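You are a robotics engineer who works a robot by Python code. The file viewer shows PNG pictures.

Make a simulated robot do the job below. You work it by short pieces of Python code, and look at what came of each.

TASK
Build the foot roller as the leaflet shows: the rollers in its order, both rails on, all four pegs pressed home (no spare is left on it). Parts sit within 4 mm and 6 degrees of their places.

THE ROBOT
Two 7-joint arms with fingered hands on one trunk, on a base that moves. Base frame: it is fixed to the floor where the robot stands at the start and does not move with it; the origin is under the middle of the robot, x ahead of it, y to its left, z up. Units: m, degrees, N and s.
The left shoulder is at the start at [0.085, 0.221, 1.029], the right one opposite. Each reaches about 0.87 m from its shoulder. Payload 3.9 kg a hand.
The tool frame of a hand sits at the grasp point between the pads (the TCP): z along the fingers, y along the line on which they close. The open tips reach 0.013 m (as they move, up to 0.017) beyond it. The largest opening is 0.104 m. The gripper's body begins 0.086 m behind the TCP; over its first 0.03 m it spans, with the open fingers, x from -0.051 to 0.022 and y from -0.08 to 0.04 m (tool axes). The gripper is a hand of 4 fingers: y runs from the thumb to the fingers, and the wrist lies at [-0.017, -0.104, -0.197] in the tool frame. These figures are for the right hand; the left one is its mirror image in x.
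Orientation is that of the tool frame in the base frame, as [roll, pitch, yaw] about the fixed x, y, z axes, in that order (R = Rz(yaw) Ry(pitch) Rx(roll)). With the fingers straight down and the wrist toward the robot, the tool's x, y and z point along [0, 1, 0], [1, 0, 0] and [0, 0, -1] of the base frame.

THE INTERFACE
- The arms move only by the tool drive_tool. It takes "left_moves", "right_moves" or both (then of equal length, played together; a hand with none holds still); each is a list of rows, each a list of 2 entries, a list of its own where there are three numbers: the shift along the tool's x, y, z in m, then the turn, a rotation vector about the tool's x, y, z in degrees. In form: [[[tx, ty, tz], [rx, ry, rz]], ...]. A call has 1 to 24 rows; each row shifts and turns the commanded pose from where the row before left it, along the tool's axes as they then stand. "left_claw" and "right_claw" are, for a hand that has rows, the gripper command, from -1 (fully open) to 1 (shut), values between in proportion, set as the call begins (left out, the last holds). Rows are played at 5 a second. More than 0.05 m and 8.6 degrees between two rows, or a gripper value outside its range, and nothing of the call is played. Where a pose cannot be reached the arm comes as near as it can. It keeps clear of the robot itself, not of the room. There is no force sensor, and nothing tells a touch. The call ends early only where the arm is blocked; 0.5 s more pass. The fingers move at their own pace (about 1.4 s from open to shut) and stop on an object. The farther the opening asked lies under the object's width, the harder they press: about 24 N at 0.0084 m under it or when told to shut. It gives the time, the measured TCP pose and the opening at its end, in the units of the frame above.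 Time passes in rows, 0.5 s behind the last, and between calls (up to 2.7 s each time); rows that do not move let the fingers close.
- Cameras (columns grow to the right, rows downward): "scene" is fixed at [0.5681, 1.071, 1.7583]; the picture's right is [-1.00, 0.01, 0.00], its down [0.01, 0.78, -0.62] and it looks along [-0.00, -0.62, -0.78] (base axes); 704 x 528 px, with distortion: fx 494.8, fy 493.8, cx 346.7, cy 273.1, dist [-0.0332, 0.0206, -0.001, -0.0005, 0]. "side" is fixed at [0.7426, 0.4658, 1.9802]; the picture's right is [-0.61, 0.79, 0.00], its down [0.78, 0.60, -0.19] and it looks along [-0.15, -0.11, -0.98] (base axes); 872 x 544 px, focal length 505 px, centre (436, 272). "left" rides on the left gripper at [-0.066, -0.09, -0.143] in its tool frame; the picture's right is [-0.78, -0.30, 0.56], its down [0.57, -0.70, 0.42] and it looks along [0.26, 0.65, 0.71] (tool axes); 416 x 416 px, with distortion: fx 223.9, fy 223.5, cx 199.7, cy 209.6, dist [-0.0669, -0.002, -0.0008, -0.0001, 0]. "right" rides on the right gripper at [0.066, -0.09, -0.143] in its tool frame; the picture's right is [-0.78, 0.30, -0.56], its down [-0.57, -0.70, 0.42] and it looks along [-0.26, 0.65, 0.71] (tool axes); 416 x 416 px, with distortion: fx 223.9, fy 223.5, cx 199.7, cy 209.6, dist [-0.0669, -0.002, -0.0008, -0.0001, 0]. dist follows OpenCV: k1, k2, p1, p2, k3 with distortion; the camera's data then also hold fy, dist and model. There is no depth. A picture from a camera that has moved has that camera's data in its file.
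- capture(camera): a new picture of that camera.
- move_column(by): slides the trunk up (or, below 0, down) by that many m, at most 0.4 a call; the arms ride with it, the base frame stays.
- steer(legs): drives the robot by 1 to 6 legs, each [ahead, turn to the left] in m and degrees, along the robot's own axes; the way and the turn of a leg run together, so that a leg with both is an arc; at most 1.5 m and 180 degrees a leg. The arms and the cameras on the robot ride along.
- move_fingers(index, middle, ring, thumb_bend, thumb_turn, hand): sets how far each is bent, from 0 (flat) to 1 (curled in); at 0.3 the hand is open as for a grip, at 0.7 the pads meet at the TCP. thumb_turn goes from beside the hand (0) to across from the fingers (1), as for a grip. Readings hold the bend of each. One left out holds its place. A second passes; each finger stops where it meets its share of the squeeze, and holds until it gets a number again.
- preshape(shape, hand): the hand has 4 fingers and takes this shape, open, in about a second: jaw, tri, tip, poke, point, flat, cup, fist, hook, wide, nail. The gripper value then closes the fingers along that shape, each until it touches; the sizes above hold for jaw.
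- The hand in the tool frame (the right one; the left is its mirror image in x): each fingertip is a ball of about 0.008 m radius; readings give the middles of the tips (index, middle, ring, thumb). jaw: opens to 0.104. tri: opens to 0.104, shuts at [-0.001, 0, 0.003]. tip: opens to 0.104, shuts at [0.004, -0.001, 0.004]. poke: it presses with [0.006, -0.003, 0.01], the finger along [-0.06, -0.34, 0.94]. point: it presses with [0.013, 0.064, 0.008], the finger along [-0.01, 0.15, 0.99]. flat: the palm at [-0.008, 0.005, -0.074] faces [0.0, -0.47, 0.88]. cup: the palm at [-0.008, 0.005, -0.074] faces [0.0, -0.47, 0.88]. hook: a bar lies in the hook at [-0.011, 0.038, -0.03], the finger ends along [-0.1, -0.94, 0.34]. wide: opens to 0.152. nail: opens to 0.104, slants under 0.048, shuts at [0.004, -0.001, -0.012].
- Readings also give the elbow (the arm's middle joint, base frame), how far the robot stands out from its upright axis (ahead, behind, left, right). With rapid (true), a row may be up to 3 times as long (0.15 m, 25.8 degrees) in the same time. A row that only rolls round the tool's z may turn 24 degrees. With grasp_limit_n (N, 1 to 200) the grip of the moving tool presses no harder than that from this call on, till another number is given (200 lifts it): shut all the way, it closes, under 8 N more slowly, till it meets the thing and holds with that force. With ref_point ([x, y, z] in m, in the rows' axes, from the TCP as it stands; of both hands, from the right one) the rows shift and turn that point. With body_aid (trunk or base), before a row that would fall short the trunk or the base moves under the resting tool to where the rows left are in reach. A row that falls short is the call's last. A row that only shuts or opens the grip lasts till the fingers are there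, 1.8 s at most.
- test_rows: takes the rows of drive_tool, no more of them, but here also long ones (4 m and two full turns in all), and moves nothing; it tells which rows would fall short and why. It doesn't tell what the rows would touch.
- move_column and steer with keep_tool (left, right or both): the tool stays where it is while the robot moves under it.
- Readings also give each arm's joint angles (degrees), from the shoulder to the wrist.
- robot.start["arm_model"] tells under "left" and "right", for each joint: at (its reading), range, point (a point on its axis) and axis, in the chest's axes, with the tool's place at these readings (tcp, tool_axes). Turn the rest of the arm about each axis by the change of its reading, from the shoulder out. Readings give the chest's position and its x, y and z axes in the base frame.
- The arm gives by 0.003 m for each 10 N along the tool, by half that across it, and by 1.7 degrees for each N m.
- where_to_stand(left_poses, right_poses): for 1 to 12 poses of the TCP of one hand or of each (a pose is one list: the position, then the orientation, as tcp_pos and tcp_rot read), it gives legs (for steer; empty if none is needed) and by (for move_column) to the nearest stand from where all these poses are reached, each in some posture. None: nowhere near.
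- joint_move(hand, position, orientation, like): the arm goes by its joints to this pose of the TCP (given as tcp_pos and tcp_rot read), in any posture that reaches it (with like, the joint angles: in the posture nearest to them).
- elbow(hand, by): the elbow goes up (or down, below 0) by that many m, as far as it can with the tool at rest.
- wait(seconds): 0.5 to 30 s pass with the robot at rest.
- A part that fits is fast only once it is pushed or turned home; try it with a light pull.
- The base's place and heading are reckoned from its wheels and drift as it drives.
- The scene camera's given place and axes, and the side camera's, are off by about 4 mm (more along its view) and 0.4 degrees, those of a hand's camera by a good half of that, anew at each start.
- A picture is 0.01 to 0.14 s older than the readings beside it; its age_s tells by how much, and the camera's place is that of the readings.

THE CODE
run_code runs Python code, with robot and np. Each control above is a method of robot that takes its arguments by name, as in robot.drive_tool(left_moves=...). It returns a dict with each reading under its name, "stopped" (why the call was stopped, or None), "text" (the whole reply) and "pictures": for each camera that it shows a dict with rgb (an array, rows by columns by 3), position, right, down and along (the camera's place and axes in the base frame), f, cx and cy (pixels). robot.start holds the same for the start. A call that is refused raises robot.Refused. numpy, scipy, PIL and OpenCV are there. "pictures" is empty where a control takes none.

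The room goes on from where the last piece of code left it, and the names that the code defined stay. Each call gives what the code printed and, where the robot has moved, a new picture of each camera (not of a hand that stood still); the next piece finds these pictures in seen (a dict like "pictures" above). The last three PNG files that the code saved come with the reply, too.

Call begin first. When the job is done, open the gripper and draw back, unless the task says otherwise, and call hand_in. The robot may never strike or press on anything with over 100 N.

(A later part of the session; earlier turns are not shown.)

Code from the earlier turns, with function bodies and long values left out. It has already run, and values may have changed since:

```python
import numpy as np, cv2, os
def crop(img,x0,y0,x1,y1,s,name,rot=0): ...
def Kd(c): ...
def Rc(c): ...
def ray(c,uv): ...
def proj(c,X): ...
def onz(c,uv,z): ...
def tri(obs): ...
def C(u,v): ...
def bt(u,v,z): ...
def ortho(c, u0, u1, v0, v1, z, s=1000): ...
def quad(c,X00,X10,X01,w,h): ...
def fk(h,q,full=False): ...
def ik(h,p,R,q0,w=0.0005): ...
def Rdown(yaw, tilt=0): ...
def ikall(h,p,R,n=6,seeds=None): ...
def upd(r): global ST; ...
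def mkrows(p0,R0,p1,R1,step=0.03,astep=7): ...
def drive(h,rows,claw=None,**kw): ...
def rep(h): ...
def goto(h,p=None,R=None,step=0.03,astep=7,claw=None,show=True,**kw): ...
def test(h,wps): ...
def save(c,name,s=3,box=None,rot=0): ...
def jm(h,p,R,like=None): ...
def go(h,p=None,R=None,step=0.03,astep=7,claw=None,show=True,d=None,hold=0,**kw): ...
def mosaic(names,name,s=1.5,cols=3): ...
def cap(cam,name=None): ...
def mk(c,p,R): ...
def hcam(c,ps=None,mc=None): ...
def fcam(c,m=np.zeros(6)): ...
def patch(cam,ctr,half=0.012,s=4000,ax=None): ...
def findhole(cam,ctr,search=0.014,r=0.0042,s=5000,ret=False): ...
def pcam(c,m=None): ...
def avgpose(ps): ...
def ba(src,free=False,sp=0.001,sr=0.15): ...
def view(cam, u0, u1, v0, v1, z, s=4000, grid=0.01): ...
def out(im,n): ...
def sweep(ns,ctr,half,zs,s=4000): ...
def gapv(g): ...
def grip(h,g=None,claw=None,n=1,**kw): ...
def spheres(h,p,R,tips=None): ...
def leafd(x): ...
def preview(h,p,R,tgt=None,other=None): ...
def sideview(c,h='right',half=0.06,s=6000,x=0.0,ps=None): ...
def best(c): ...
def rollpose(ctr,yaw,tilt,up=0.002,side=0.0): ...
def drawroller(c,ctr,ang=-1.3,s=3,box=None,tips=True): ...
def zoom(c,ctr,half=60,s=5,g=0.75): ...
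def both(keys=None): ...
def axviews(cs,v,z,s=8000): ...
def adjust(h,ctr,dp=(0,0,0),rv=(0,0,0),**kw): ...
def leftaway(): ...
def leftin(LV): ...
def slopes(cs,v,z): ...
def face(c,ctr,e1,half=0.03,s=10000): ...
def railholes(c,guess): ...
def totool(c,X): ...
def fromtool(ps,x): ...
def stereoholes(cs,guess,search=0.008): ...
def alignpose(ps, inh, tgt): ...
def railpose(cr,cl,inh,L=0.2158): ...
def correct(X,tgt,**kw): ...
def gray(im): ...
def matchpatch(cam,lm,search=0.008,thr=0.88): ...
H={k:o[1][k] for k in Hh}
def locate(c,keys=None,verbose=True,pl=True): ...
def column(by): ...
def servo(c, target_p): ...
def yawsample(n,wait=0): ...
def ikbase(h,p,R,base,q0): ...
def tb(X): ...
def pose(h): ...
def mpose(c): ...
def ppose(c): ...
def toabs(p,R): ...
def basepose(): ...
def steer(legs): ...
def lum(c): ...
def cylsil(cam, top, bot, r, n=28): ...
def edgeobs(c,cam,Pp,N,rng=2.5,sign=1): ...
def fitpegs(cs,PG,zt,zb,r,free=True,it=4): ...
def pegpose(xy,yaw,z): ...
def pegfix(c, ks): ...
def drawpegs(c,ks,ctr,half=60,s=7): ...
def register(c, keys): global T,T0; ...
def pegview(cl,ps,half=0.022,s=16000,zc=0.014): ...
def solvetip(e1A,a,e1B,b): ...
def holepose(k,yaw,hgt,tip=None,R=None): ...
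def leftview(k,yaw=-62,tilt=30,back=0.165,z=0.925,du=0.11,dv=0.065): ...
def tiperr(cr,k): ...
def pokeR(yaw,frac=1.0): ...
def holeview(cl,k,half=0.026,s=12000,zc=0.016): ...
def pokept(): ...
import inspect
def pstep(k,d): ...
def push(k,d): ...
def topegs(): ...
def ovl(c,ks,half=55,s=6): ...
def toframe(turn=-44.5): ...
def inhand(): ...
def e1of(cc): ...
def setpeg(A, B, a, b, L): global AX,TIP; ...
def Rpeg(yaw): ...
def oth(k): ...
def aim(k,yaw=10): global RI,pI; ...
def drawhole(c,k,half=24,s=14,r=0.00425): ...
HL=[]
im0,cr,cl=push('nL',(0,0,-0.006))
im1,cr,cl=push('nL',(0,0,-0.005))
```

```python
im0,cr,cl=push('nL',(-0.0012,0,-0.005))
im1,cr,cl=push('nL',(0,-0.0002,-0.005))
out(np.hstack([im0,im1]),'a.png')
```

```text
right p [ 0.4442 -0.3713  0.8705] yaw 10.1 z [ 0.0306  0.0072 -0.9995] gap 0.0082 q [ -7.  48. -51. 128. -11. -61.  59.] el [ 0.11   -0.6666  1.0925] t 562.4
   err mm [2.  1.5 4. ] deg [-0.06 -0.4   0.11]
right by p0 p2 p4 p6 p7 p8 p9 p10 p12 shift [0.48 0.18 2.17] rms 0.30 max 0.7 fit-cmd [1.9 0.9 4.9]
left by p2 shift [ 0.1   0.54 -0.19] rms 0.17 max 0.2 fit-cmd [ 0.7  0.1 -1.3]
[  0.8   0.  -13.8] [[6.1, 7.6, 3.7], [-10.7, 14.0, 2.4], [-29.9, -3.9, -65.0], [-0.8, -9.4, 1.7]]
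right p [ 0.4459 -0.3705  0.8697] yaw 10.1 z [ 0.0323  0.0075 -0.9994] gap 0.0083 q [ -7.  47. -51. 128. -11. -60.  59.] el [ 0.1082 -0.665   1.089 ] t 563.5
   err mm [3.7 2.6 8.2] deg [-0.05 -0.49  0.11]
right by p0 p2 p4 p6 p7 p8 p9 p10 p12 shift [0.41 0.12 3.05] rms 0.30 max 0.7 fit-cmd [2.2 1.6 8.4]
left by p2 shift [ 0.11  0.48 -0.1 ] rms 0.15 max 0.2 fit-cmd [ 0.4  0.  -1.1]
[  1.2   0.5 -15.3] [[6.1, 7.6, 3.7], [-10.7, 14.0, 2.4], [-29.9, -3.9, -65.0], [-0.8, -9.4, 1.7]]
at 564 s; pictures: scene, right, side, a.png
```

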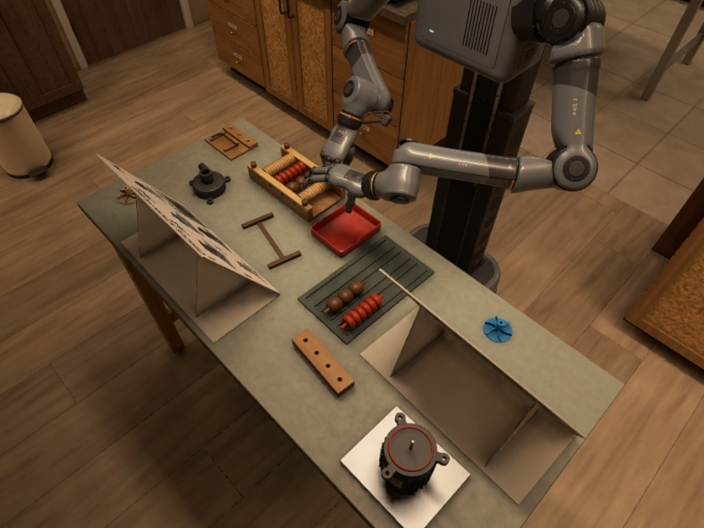

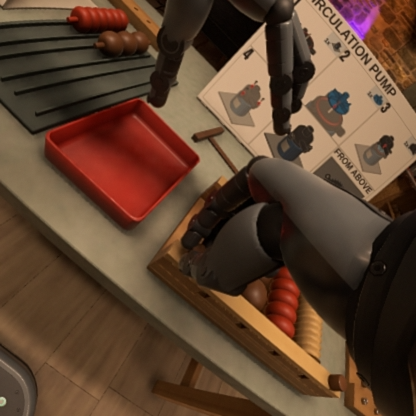

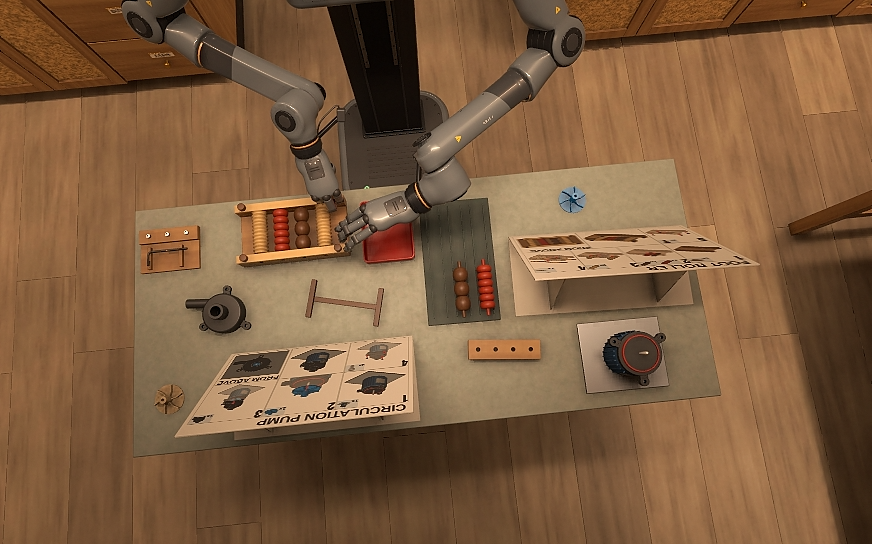

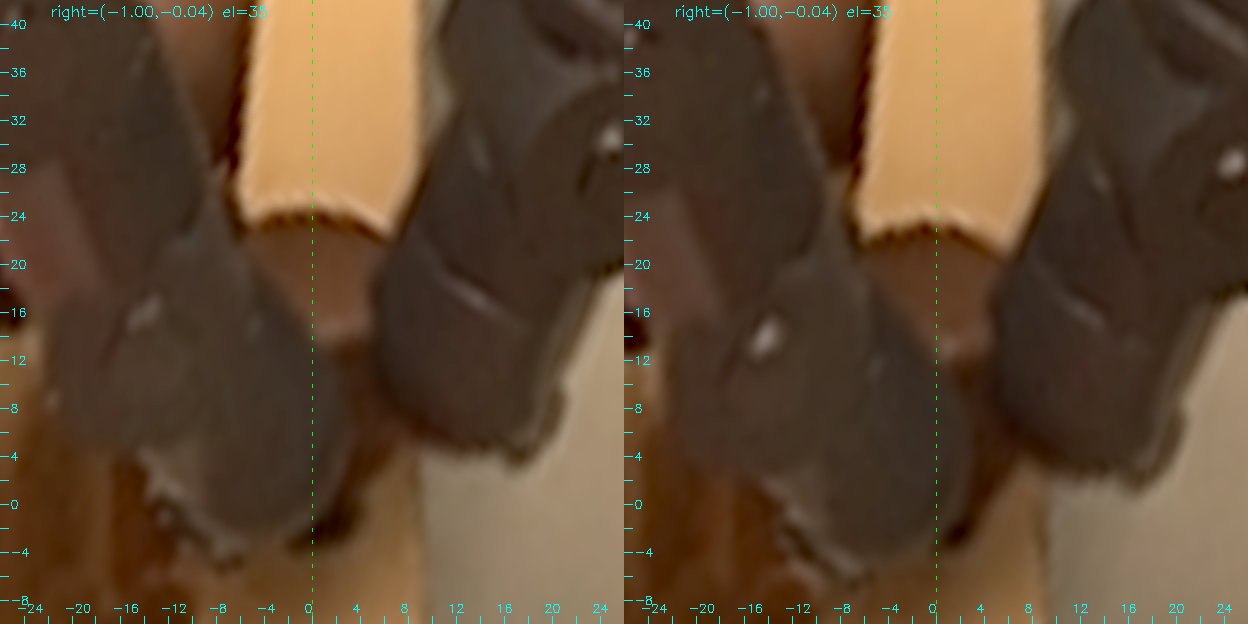

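```python
im0,cr,cl=push('nL',(0,0,-0.004))
im1,cr,cl=push('nL',(0,0,-0.003))
out(np.hstack([im0,im1]),'a.png')
```

```text
right p [ 0.4449 -0.3727  0.8639] yaw 10.1 z [ 0.0306  0.0072 -0.9995] gap 0.0083 q [ -7.  47. -52. 127. -12. -60.  59.] el [ 0.1105 -0.6625  1.0866] t 564.4
   err mm [2.6 0.4 6.4] deg [-0.06 -0.4   0.11]
right by p0 p2 p3 p4 p6 p7 p8 p9 p10 p12 shift [0.5  0.61 3.05] rms 0.39 max 0.8 fit-cmd [2.  1.1 7.6]
left by p2 shift [ 0.11  0.47 -0.1 ] rms 0.14 max 0.2 fit-cmd [ 0.4  0.  -1. ]
[  1.    0.  -20.1] [[6.1, 7.6, 3.7], [-10.7, 14.0, 2.4], [-29.9, -3.9, -65.0], [0.0, -10.4, 2.0]]
right p [ 0.4449 -0.3726  0.8634] yaw 10.0 z [ 0.0347  0.0044 -0.9994] gap 0.0085 q [ -7.  47. -52. 126. -12. -60.  59.] el [ 0.1105 -0.6625  1.0866] t 565.1
   err mm [2.7 0.5 8.9] deg [-0.23 -0.63  0.01]
right by p0 p2 p3 p4 p6 p7 p8 p9 p10 p12 shift [0.38 0.5  4.15] rms 0.35 max 0.7 fit-cmd [ 2.   1.2 10.3]
left by p2 shift [ 0.06  0.66 -0.39] rms 0.23 max 0.3 fit-cmd [ 0.1 -0.1 -0.8]
[  1.1   0.2 -20.4] [[6.8, 7.0, 2.6], [-10.7, 14.0, 2.4], [-29.9, -3.9, -65.0], [0.0, -10.4, 2.0]]
at 565 s; pictures: scene, right, side, a.png
```

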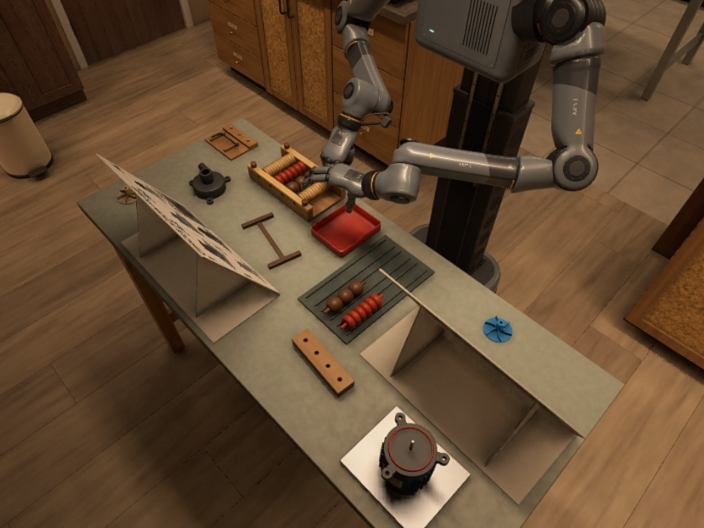

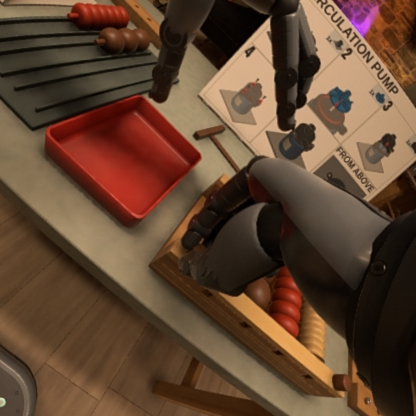

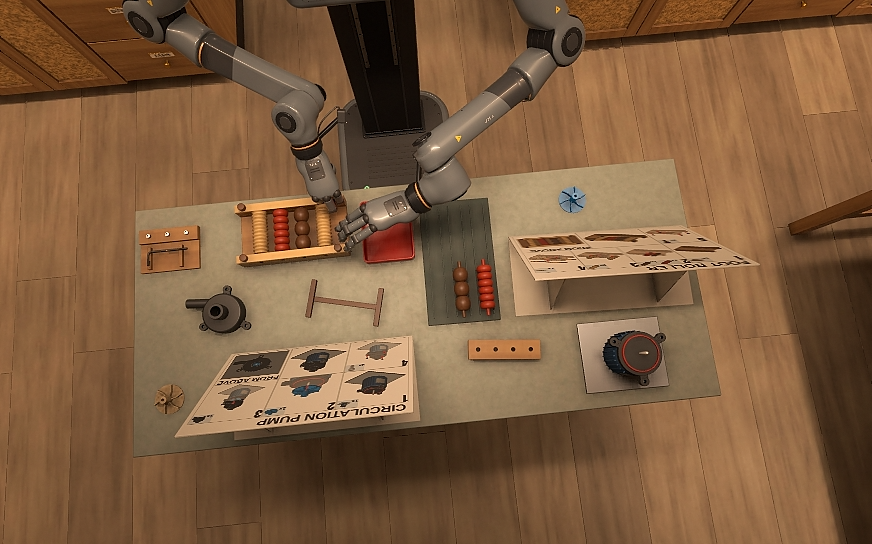

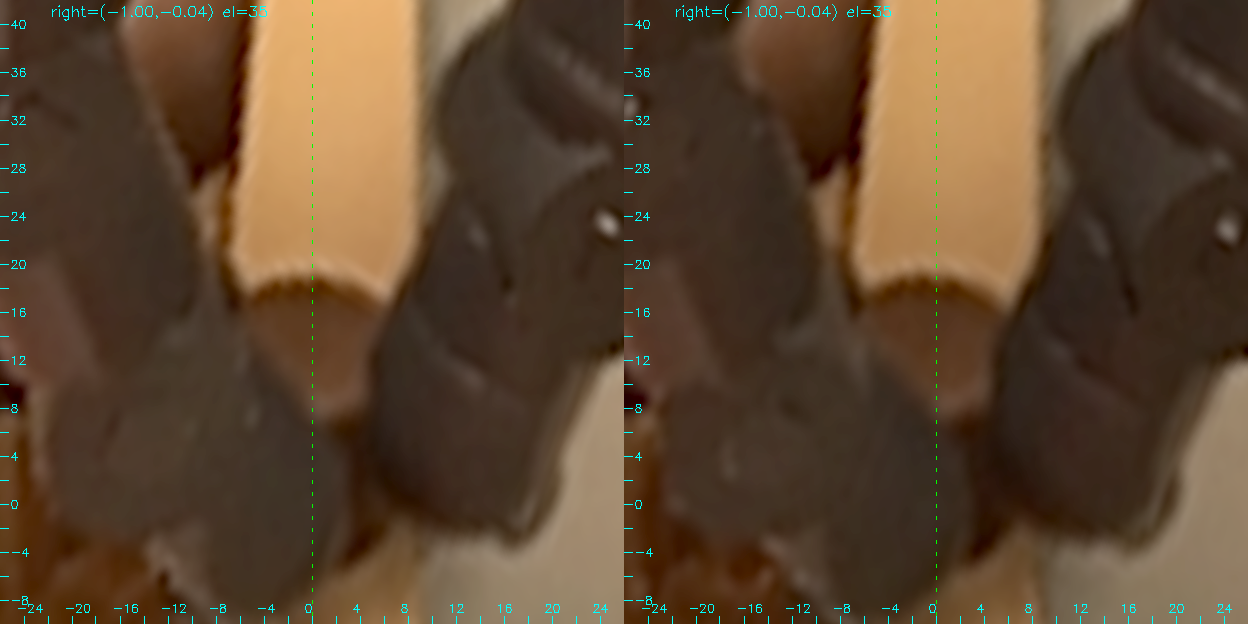

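```python
im0,cr,cl=push('nL',(0.0006,0.0004,0.0102))
im1,cr,cl=push('nL',(0,0,0.002))
im2,cr,cl=push('nL',(0,0,-0.004))
grip('right',0.030,n=2)
go('right',d=(0,0,0.055),step=0.01)
cr,cl=both(HL)
out(np.hstack([im0,im1]),'a.png');out(np.hstack([im2,holeview(cl,'nL')]),'b.png')
```

```text
right p [ 0.4438 -0.3725  0.8651] yaw 10.1 z [ 0.0241  0.0043 -0.9997] gap 0.0086 q [ -7.  47. -51. 127. -11. -60.  59.] el [ 0.1112 -0.6695  1.0898] t 566.8
   err mm [1.  0.2 0.4] deg [-0.23 -0.02  0.11]
right by p0 p2 p3 p4 p6 p7 p8 p9 p10 p12 shift [0.56 0.48 0.81] rms 0.34 max 0.7 fit-cmd [1.2 0.2 0.8]
left by p2 shift [ 0.19  0.78 -0.07] rms 0.21 max 0.3 fit-cmd [ 1.7  0.1 -1.7]
[  0.5  -0.4 -19.7] [[6.8, 7.0, 2.6], [-10.7, 14.0, 2.4], [-29.9, -3.9, -65.0], [-0.1, -10.0, 1.9]]
right p [ 0.4442 -0.3741  0.8673] yaw 10.0 z [ 0.0226  0.0022 -0.9997] gap 0.0082 q [ -7.  48. -51. 128. -11. -60.  59.] el [ 0.1063 -0.6647  1.0947] t 567.6
   err mm [ 1.4 -1.4  0.6] deg [-0.35  0.06  0.01]
right by p0 p2 p4 p6 p7 p8 p9 p10 p12 shift [0.22 0.13 0.18] rms 0.27 max 0.6 fit-cmd [ 1.4 -0.7  0.8]
left by p2 shift [ 0.16  0.68 -0.09] rms 0.19 max 0.2 fit-cmd [ 1.8 -0.3 -1.8]
[  0.6  -1.4 -17.7] [[6.8, 7.0, 2.6], [-10.7, 14.0, 2.4], [-29.9, -3.9, -65.0], [-0.1, -10.0, 1.9]]
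right p [ 0.4453 -0.3728  0.8652] yaw 9.9 z [ 0.0261  0.0028 -0.9997] gap 0.0084 q [ -7.  47. -51. 127. -11. -60.  59.] el [ 0.1091 -0.6638  1.093 ] t 568.8
   err mm [ 2.5 -0.1  2.5] deg [-0.31 -0.13 -0.09]
right by p0 p2 p3 p4 p6 p7 p8 p9 p10 p12 shift [0.38 0.22 1.35] rms 0.34 max 0.7 fit-cmd [ 2.  -0.2  2.7]
left by p2 shift [ 0.19  0.72 -0.04] rms 0.20 max 0.2 fit-cmd [ 1.6 -0.3 -1.8]
[  1.4  -0.9 -19.8] [[6.8, 7.0, 2.6], [-10.7, 14.0, 2.4], [-29.9, -3.9, -65.0], [-0.1, -10.0, 1.9]]
gap 0.0304 tips [[9.4, 24.4, 3.8], [-10.2, 22.5, 3.8], [-30.2, -7.6, -55.1], [-0.4, -23.8, 2.5]] bend [0.57, 0.58, 0.95, 0.59, 1.0]
right p [ 0.4435 -0.3727  0.9173] yaw 9.9 z [ 0.0241  0.0042 -0.9997] gap 0.0296 q [ -6.  50. -49. 136.  -6. -68.  57.] el [ 0.1155 -0.6751  1.1023] t 571.8
   err mm [ 0.6 -0.  -0.4] deg [-0.23 -0.02 -0.09]
right by p4 p6 p7 p8 p9 p10 p13 shift [0.02 0.17 0.14] rms 0.30 max 0.7 fit-cmd [ 1.1 -0.6 -0. ]
left by p2 shift [ 0.15  0.65 -0.12] rms 0.19 max 0.2 fit-cmd [ 1.7 -0.4 -2. ]
at 572 s; pictures: scene, right, side, a.png, b.png
```

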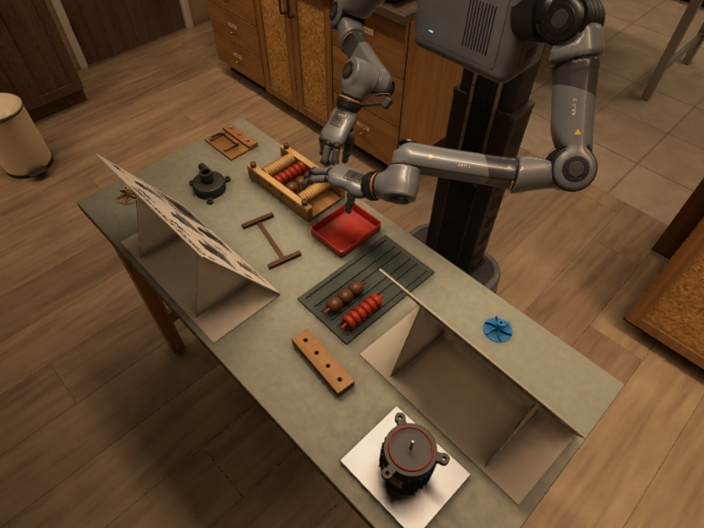

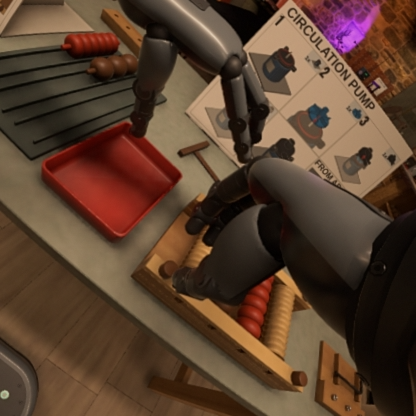

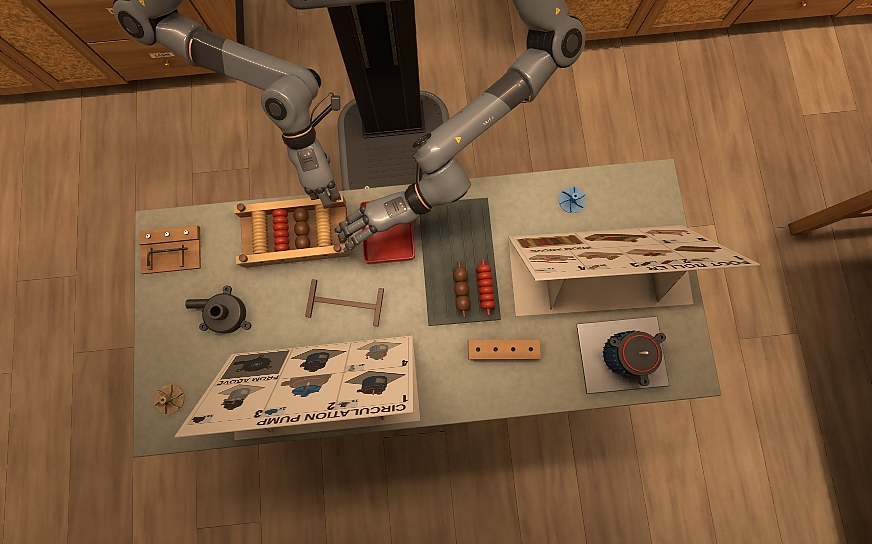

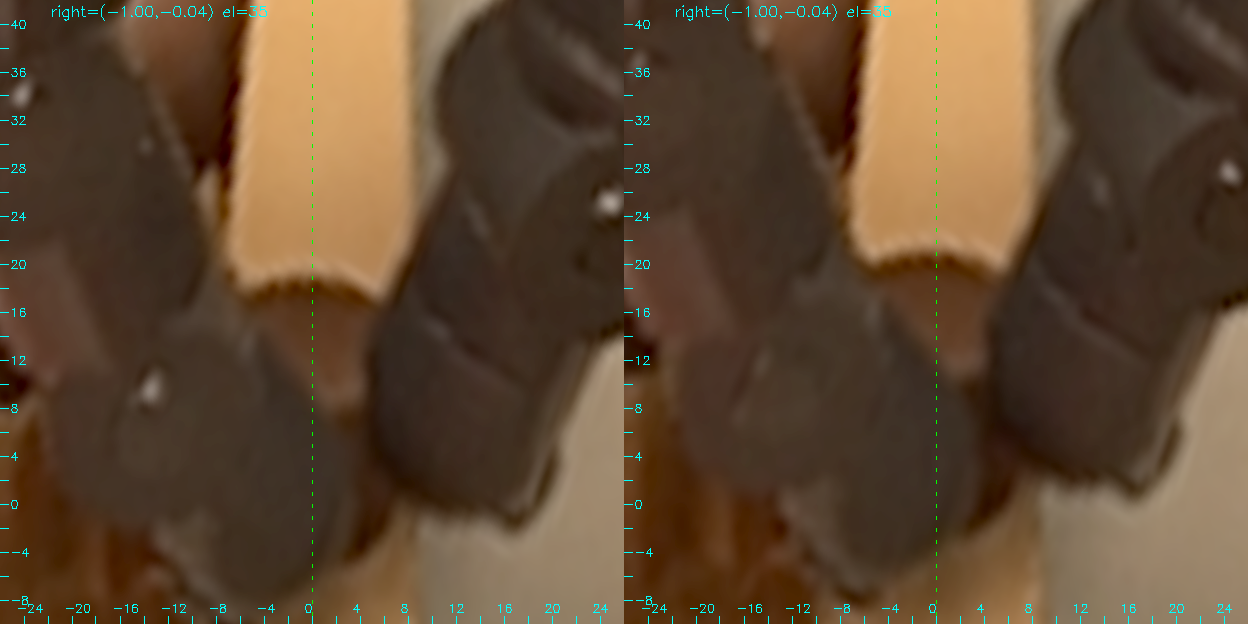

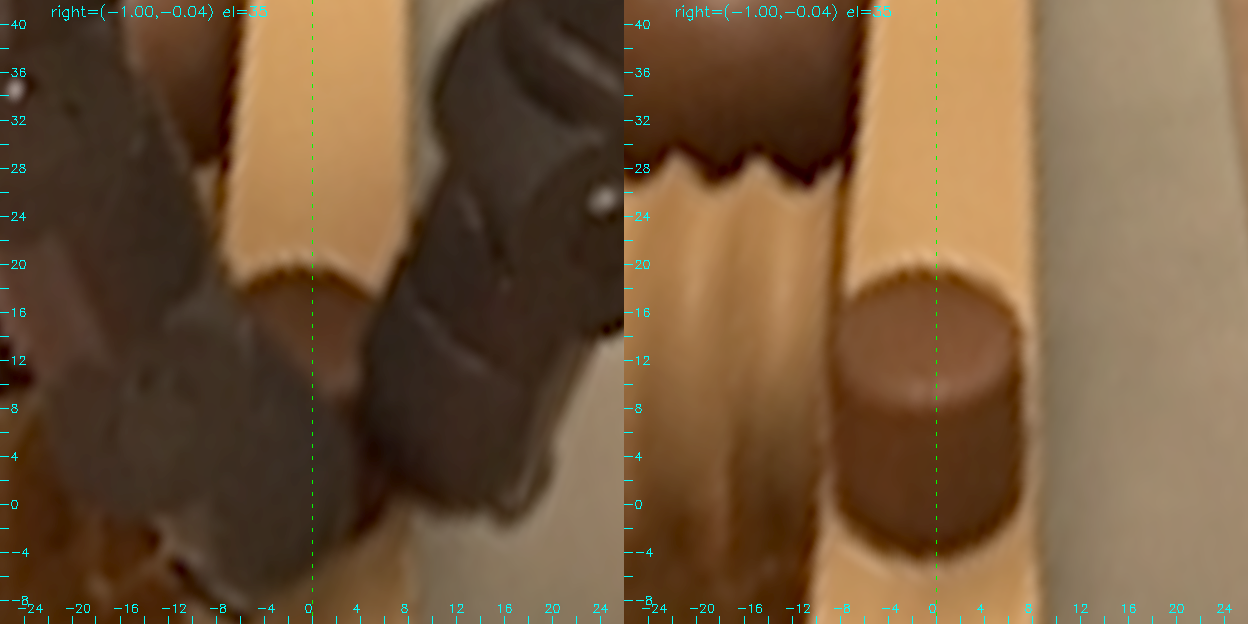

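```python
go('right',d=(0.02,-0.06,0.04),show=False)
go('left',(0.54,-0.2,1.0),Rdown(-50,12),show=False);go('left',(0.50,-0.03,1.10),Rdown(-20,0))
T4=np.array([H[k]+[0,0,0.005] for k in ('nL','nR','gL','gR')])
for p,y,t in [((0.50,-0.47,0.925),-10,35),((0.50,-0.50,0.925),0,45),((0.50,-0.66,0.925),-10,35),((0.52,-0.68,0.925),0,45),((0.62,-0.47,0.925),-10,40),((0.62,-0.68,0.93),-5,40)]:
    print(p,y,t);preview('right',p,Rdown(y,t),T4);test('right',[(p,Rdown(y,t))])
```

```text
left p [ 0.4994 -0.0287  1.0984] yaw -20.3 z [ 0.0004 -0.0039 -1.    ] gap 0.104 q [   5.   12.   -2.  144.   21. -109.    1.] el [0.1831 0.0354 1.0258] t 576.3
   err mm [-0.6  1.3 -1.6] deg [-0.22 -0.03 -0.29]
(0.5, -0.47, 0.925) -10 35
cam [ 0.353 -0.377  0.992] lowest 0.899 leaf 0.272 otherhand 0.345 px [[2.0, 324.0], [259.0, 387.0], [66.0, 219.0], [221.0, 294.0]] dist 0.165
every row is in reach
right fingertips at the last pose, as now bent (base frame): [[0.7, 0.022, 0.935], [0.711, 0.005, 0.934], [0.673, -0.042, 0.965], [0.672, -0.007, 0.908]]
(0.5, -0.5, 0.925) 0 45
cam [ 0.33  -0.434  0.963] lowest 0.896 leaf 0.276 otherhand 0.412 px [[-56.0, 265.0], [248.0, 409.0], [46.0, 214.0], [210.0, 311.0]] dist 0.168
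every row is in reach
right fingertips at the last pose, as now bent (base frame): [[0.715, 0.001, 0.938], [0.729, -0.014, 0.938], [0.697, -0.07, 0.958], [0.697, -0.029, 0.905]]
(0.5, -0.66, 0.925) -10 35
cam [ 0.353 -0.567  0.992] lowest 0.899 leaf 0.272 otherhand 0.504 px [[30967.0, 4413.0], [51.0, 338.0], [-99.0, 115.0], [91.0, 231.0]] dist 0.253
every row is in reach
right fingertips at the last pose, as now bent (base frame): [[0.83, -0.117, 0.934], [0.841, -0.133, 0.934], [0.803, -0.181, 0.964], [0.802, -0.145, 0.908]]
(0.52, -0.68, 0.925) 0 45
cam [ 0.35  -0.614  0.963] lowest 0.896 leaf 0.261 otherhand 0.561 px [[23682.0, 6304.0], [-17.0, 326.0], [-100.0, 112.0], [71.0, 240.0]] dist 0.279
every row is in reach
right fingertips at the last pose, as now bent (base frame): [[0.853, -0.117, 0.937], [0.867, -0.132, 0.937], [0.834, -0.188, 0.957], [0.834, -0.147, 0.905]]
(0.62, -0.47, 0.925) -10 40
cam [ 0.468 -0.376  0.977] lowest 0.898 leaf 0.170 otherhand 0.304 px [[-4710172.0, 6863640.0], [302.0, 450.0], [-2.0, 323.0], [261.0, 389.0]] dist 0.124
every row is in reach
right fingertips at the last pose, as now bent (base frame): [[0.786, 0.104, 0.936], [0.797, 0.087, 0.936], [0.757, 0.038, 0.961], [0.761, 0.076, 0.907]]
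(0.62, -0.68, 0.93) -5 40
cam [ 0.46  -0.6    0.982] lowest 0.903 leaf 0.176 otherhand 0.515 px [[235.0, 210.0], [26600636340.0, -32143653961.0], [15363.0, 3435.0], [7.0, 317.0]] dist 0.258
every row is in reach
right fingertips at the last pose, as now bent (base frame): [[0.928, -0.049, 0.941], [0.941, -0.064, 0.941], [0.905, -0.117, 0.966], [0.905, -0.078, 0.911]]
at 576 s; pictures: scene, right, left, side
```

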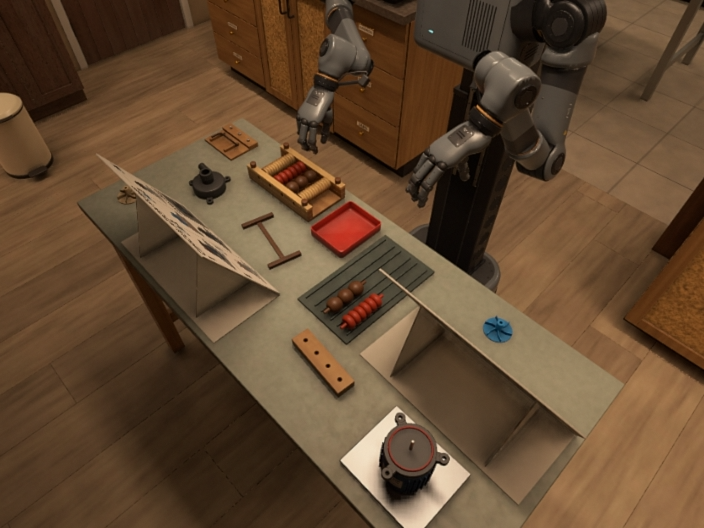

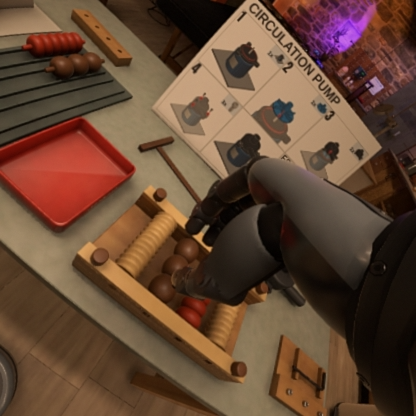

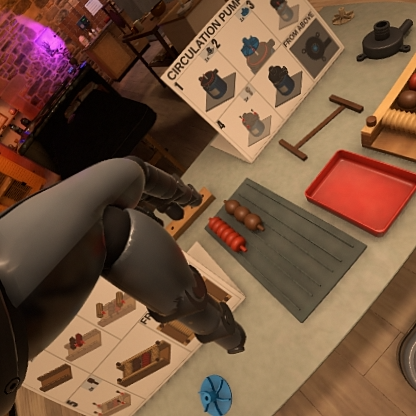

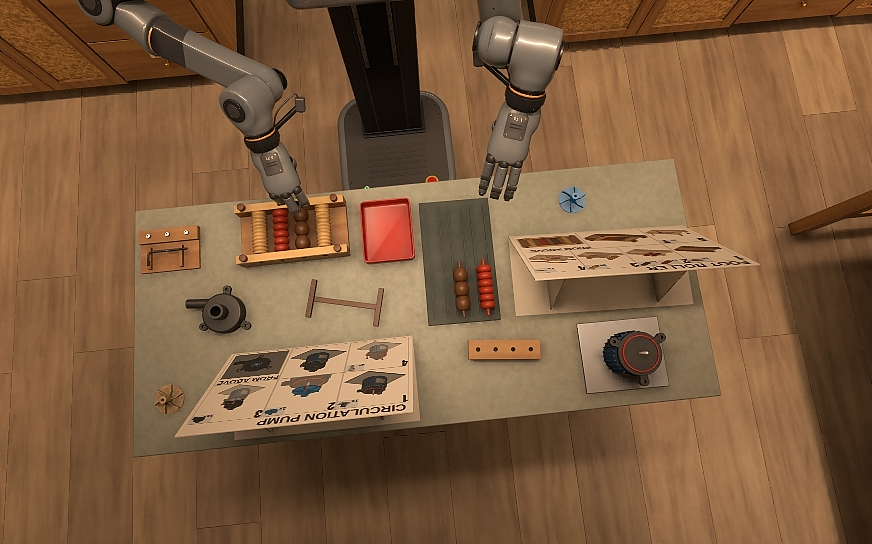

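```python
VS=[((0.45,-0.45,0.915),Rdown(0,40)),((0.46,-0.66,0.915),Rdown(-5,40))]
for p,R in VS: preview('right',p,R,T4)
test('right',VS)
go('right',(0.46,-0.45,0.94),Rdown(0,40),show=False)
go('right',*VS[0]);v0=locate(cap('right'),[])
go('right',*VS[1]);v1=locate(cap('right'),[])
out(np.hstack([holeview(v0,'nL',zc=0.004),holeview(v0,'gL',zc=0.004)]),'a.png')
out(np.hstack([holeview(v1,'nR',zc=0.004),holeview(v1,'gR',zc=0.004)]),'b.png')
out(cv2.resize(v0['rgb'],None,fx=3,fy=3,interpolation=cv2.INTER_CUBIC),'c.png')
```

```text
cam [ 0.284 -0.384  0.967] lowest 0.888 leaf 0.316 otherhand 0.379 px [[73.0, 260.0], [267.0, 363.0], [110.0, 214.0], [235.0, 293.0]] dist 0.197
cam [ 0.3   -0.58   0.967] lowest 0.888 leaf 0.306 otherhand 0.533 px [[215.0, 212.0], [75.0, 276.0], [-70.0, 104.0], [105.0, 216.0]] dist 0.275
every row is in reach
right fingertips at the last pose, as now bent (base frame): [[0.798, -0.143, 0.926], [0.81, -0.159, 0.926], [0.775, -0.211, 0.951], [0.775, -0.173, 0.896]]
right p [ 0.4518 -0.4521  0.9163] yaw -0.7 z [ 0.6455 -0.0028 -0.7638] gap 0.0296 q [-40.  35. -23. 117. -98. -25. 120.] el [-0.0441 -0.6096  1.1122] t 578.7
   err mm [ 1.8 -2.1  1.3] deg [ 0.2  -0.2  -0.49]
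right by p0 p1 p2 p3 p4 p5 p6 p7 p8 p13 p15 shift [ 0.22 -0.47  0.34] rms 0.36 max 0.7 fit-cmd [ 1.2 -1.5  1.4]
right p [ 0.462  -0.6621  0.9159] yaw -5.1 z [ 0.6421 -0.0509 -0.7649] gap 0.0296 q [ -44.   66.   -6.  105. -103.  -30.  165.] el [ 0.0006 -0.7163  1.2215] t 580.7
   err mm [ 2.  -2.1  0.9] deg [ 0.29 -0.13  0.11]
right by p1 p3 p4 p5 p6 p7 p8 p9 p10 p11 p12 p13 p15 shift [-0.79 -0.08  1.  ] rms 0.44 max 1.1 fit-cmd [ 0.1 -1.7  2.1]
at 581 s; pictures: scene, right, side, a.png, b.png, c.png
```

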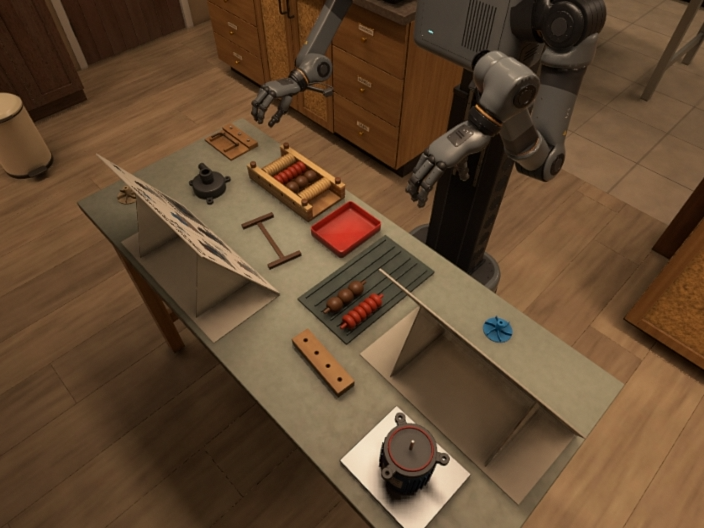

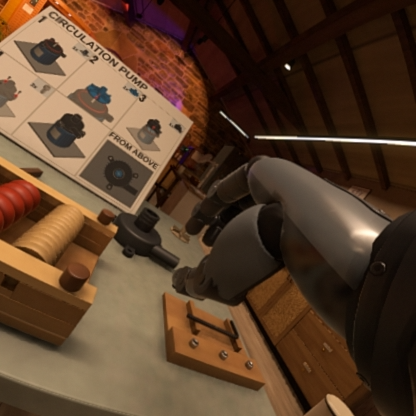

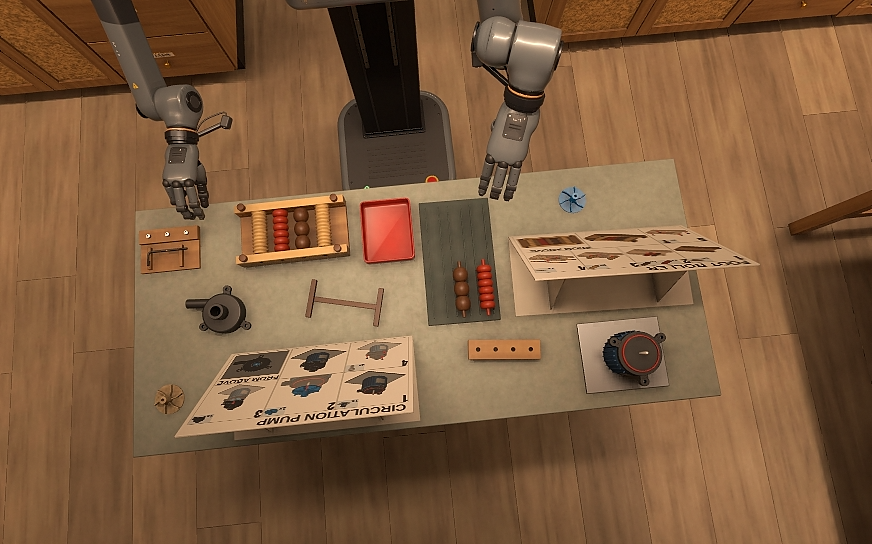

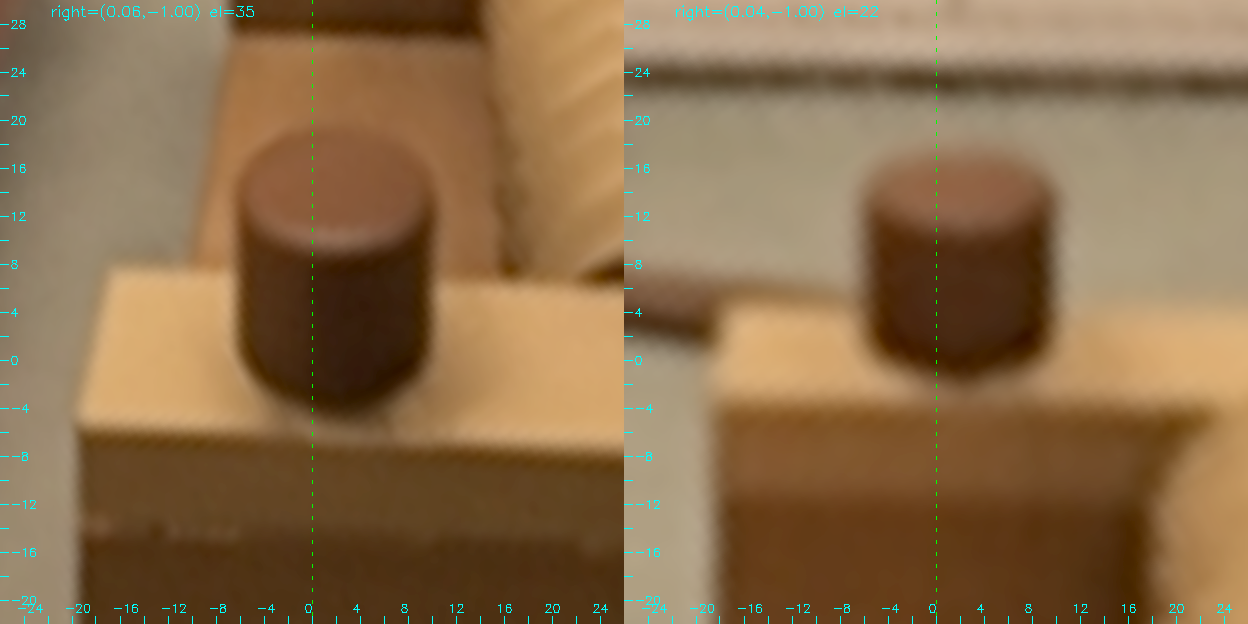

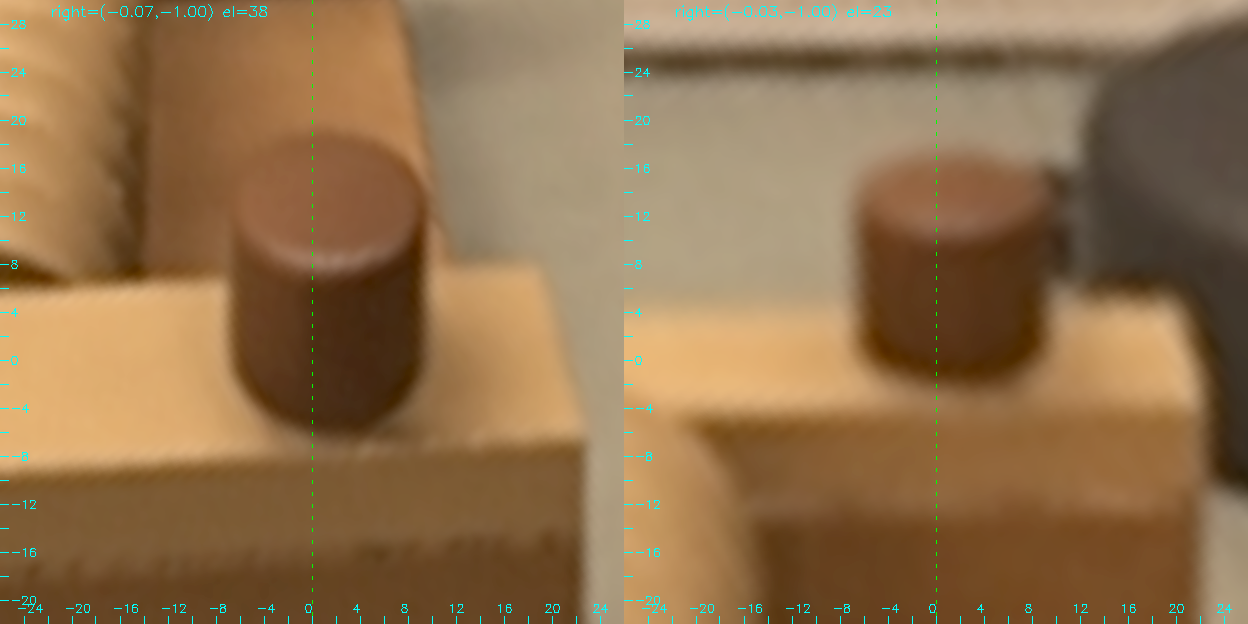

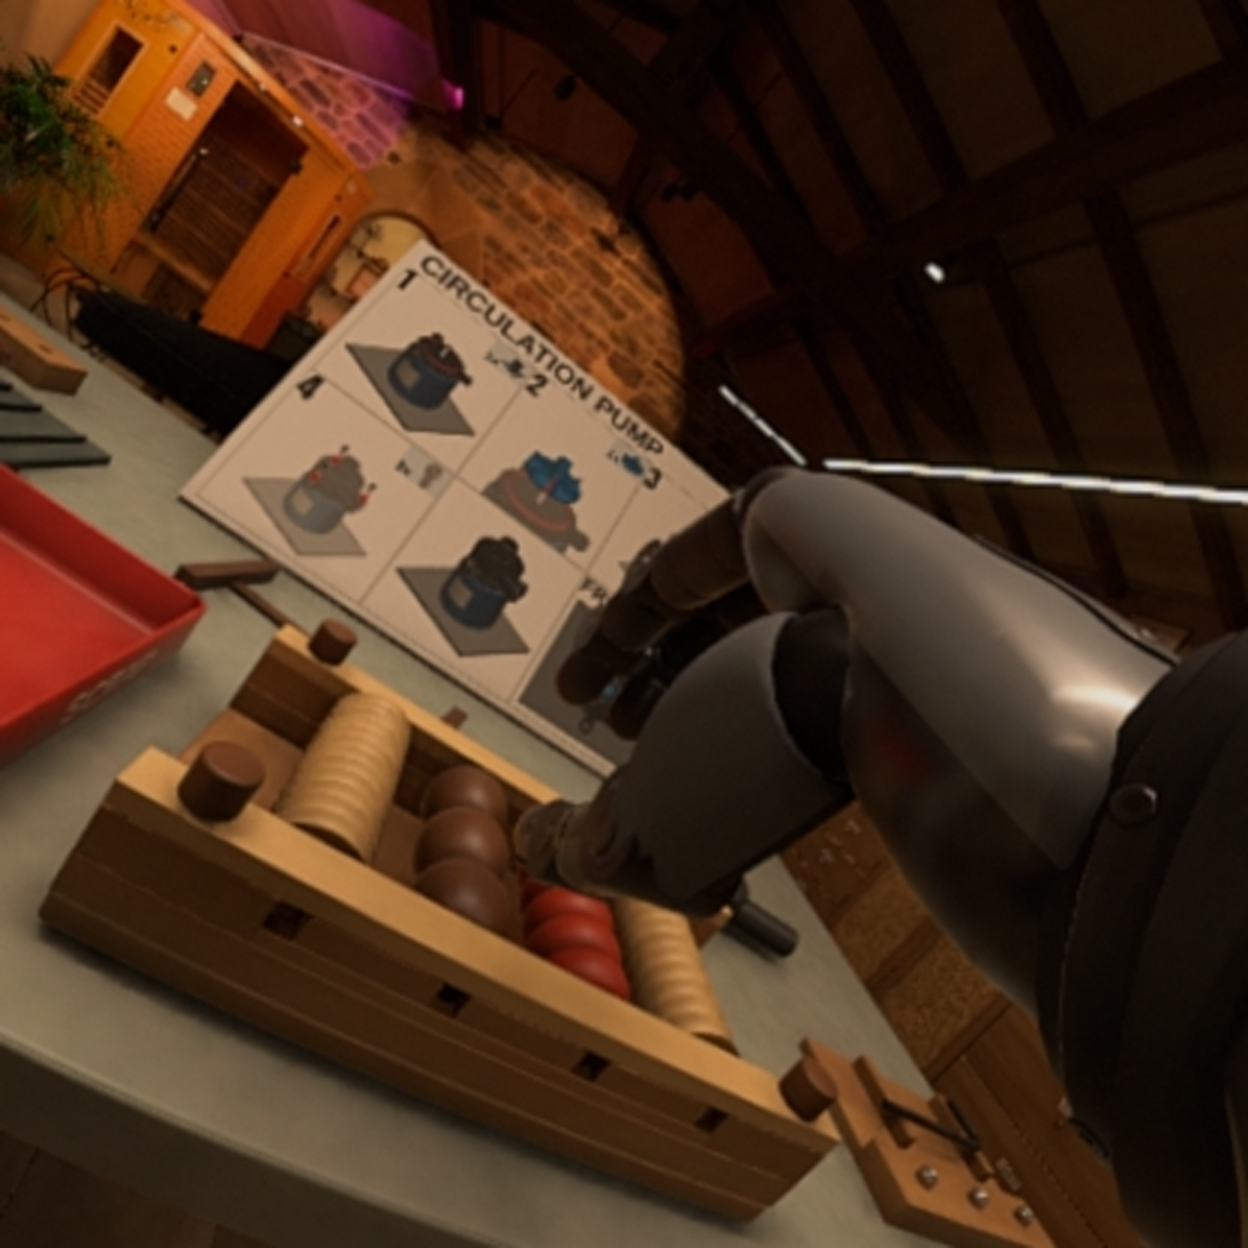

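```python
VS=[((0.575,-0.66,0.92),Rdown(-5,40)),((0.57,-0.45,0.915),Rdown(0,40))]
for p,R in VS: preview('right',p,R,T4[2:])
go('right',*VS[0]);v2=locate(cap('right'),[])
go('right',*VS[1]);v3=locate(cap('right'),[])
out(np.hstack([holeview(v3,'gL',zc=0.004),holeview(v2,'gR',zc=0.004)]),'a.png')
go('right',(0.58,-0.52,0.96),Rdown(60,0));v4=locate(cap('right'),[])
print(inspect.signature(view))
im=view(hcam(v4),0.41,0.61,-0.64,-0.33,0.845,3500)
out(im if isinstance(im,np.ndarray) else im[0],'b.png')
```

```text
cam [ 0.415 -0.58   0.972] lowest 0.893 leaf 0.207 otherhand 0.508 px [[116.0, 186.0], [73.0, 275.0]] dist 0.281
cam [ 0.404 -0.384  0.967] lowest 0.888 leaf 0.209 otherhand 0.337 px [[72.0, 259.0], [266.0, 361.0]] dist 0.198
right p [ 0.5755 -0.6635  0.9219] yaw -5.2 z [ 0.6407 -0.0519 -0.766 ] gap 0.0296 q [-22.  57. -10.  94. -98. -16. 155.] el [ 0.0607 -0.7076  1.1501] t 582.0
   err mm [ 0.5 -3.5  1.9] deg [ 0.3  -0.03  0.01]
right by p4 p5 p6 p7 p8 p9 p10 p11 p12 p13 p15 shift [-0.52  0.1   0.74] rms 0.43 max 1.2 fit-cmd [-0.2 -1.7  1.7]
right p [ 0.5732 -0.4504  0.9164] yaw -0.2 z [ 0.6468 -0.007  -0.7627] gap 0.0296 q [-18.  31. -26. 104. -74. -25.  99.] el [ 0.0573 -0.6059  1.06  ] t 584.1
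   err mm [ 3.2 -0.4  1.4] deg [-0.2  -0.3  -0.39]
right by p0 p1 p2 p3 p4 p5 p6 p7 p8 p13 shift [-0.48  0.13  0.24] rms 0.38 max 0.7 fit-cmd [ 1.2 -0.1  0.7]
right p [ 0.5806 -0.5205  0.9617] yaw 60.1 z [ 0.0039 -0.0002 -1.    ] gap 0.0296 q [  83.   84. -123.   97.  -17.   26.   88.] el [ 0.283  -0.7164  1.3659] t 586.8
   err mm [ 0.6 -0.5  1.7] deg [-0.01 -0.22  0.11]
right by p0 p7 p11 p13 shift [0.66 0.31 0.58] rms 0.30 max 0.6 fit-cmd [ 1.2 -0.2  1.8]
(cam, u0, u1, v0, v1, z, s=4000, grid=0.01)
at 587 s; pictures: scene, right, side, a.png, b.png
```

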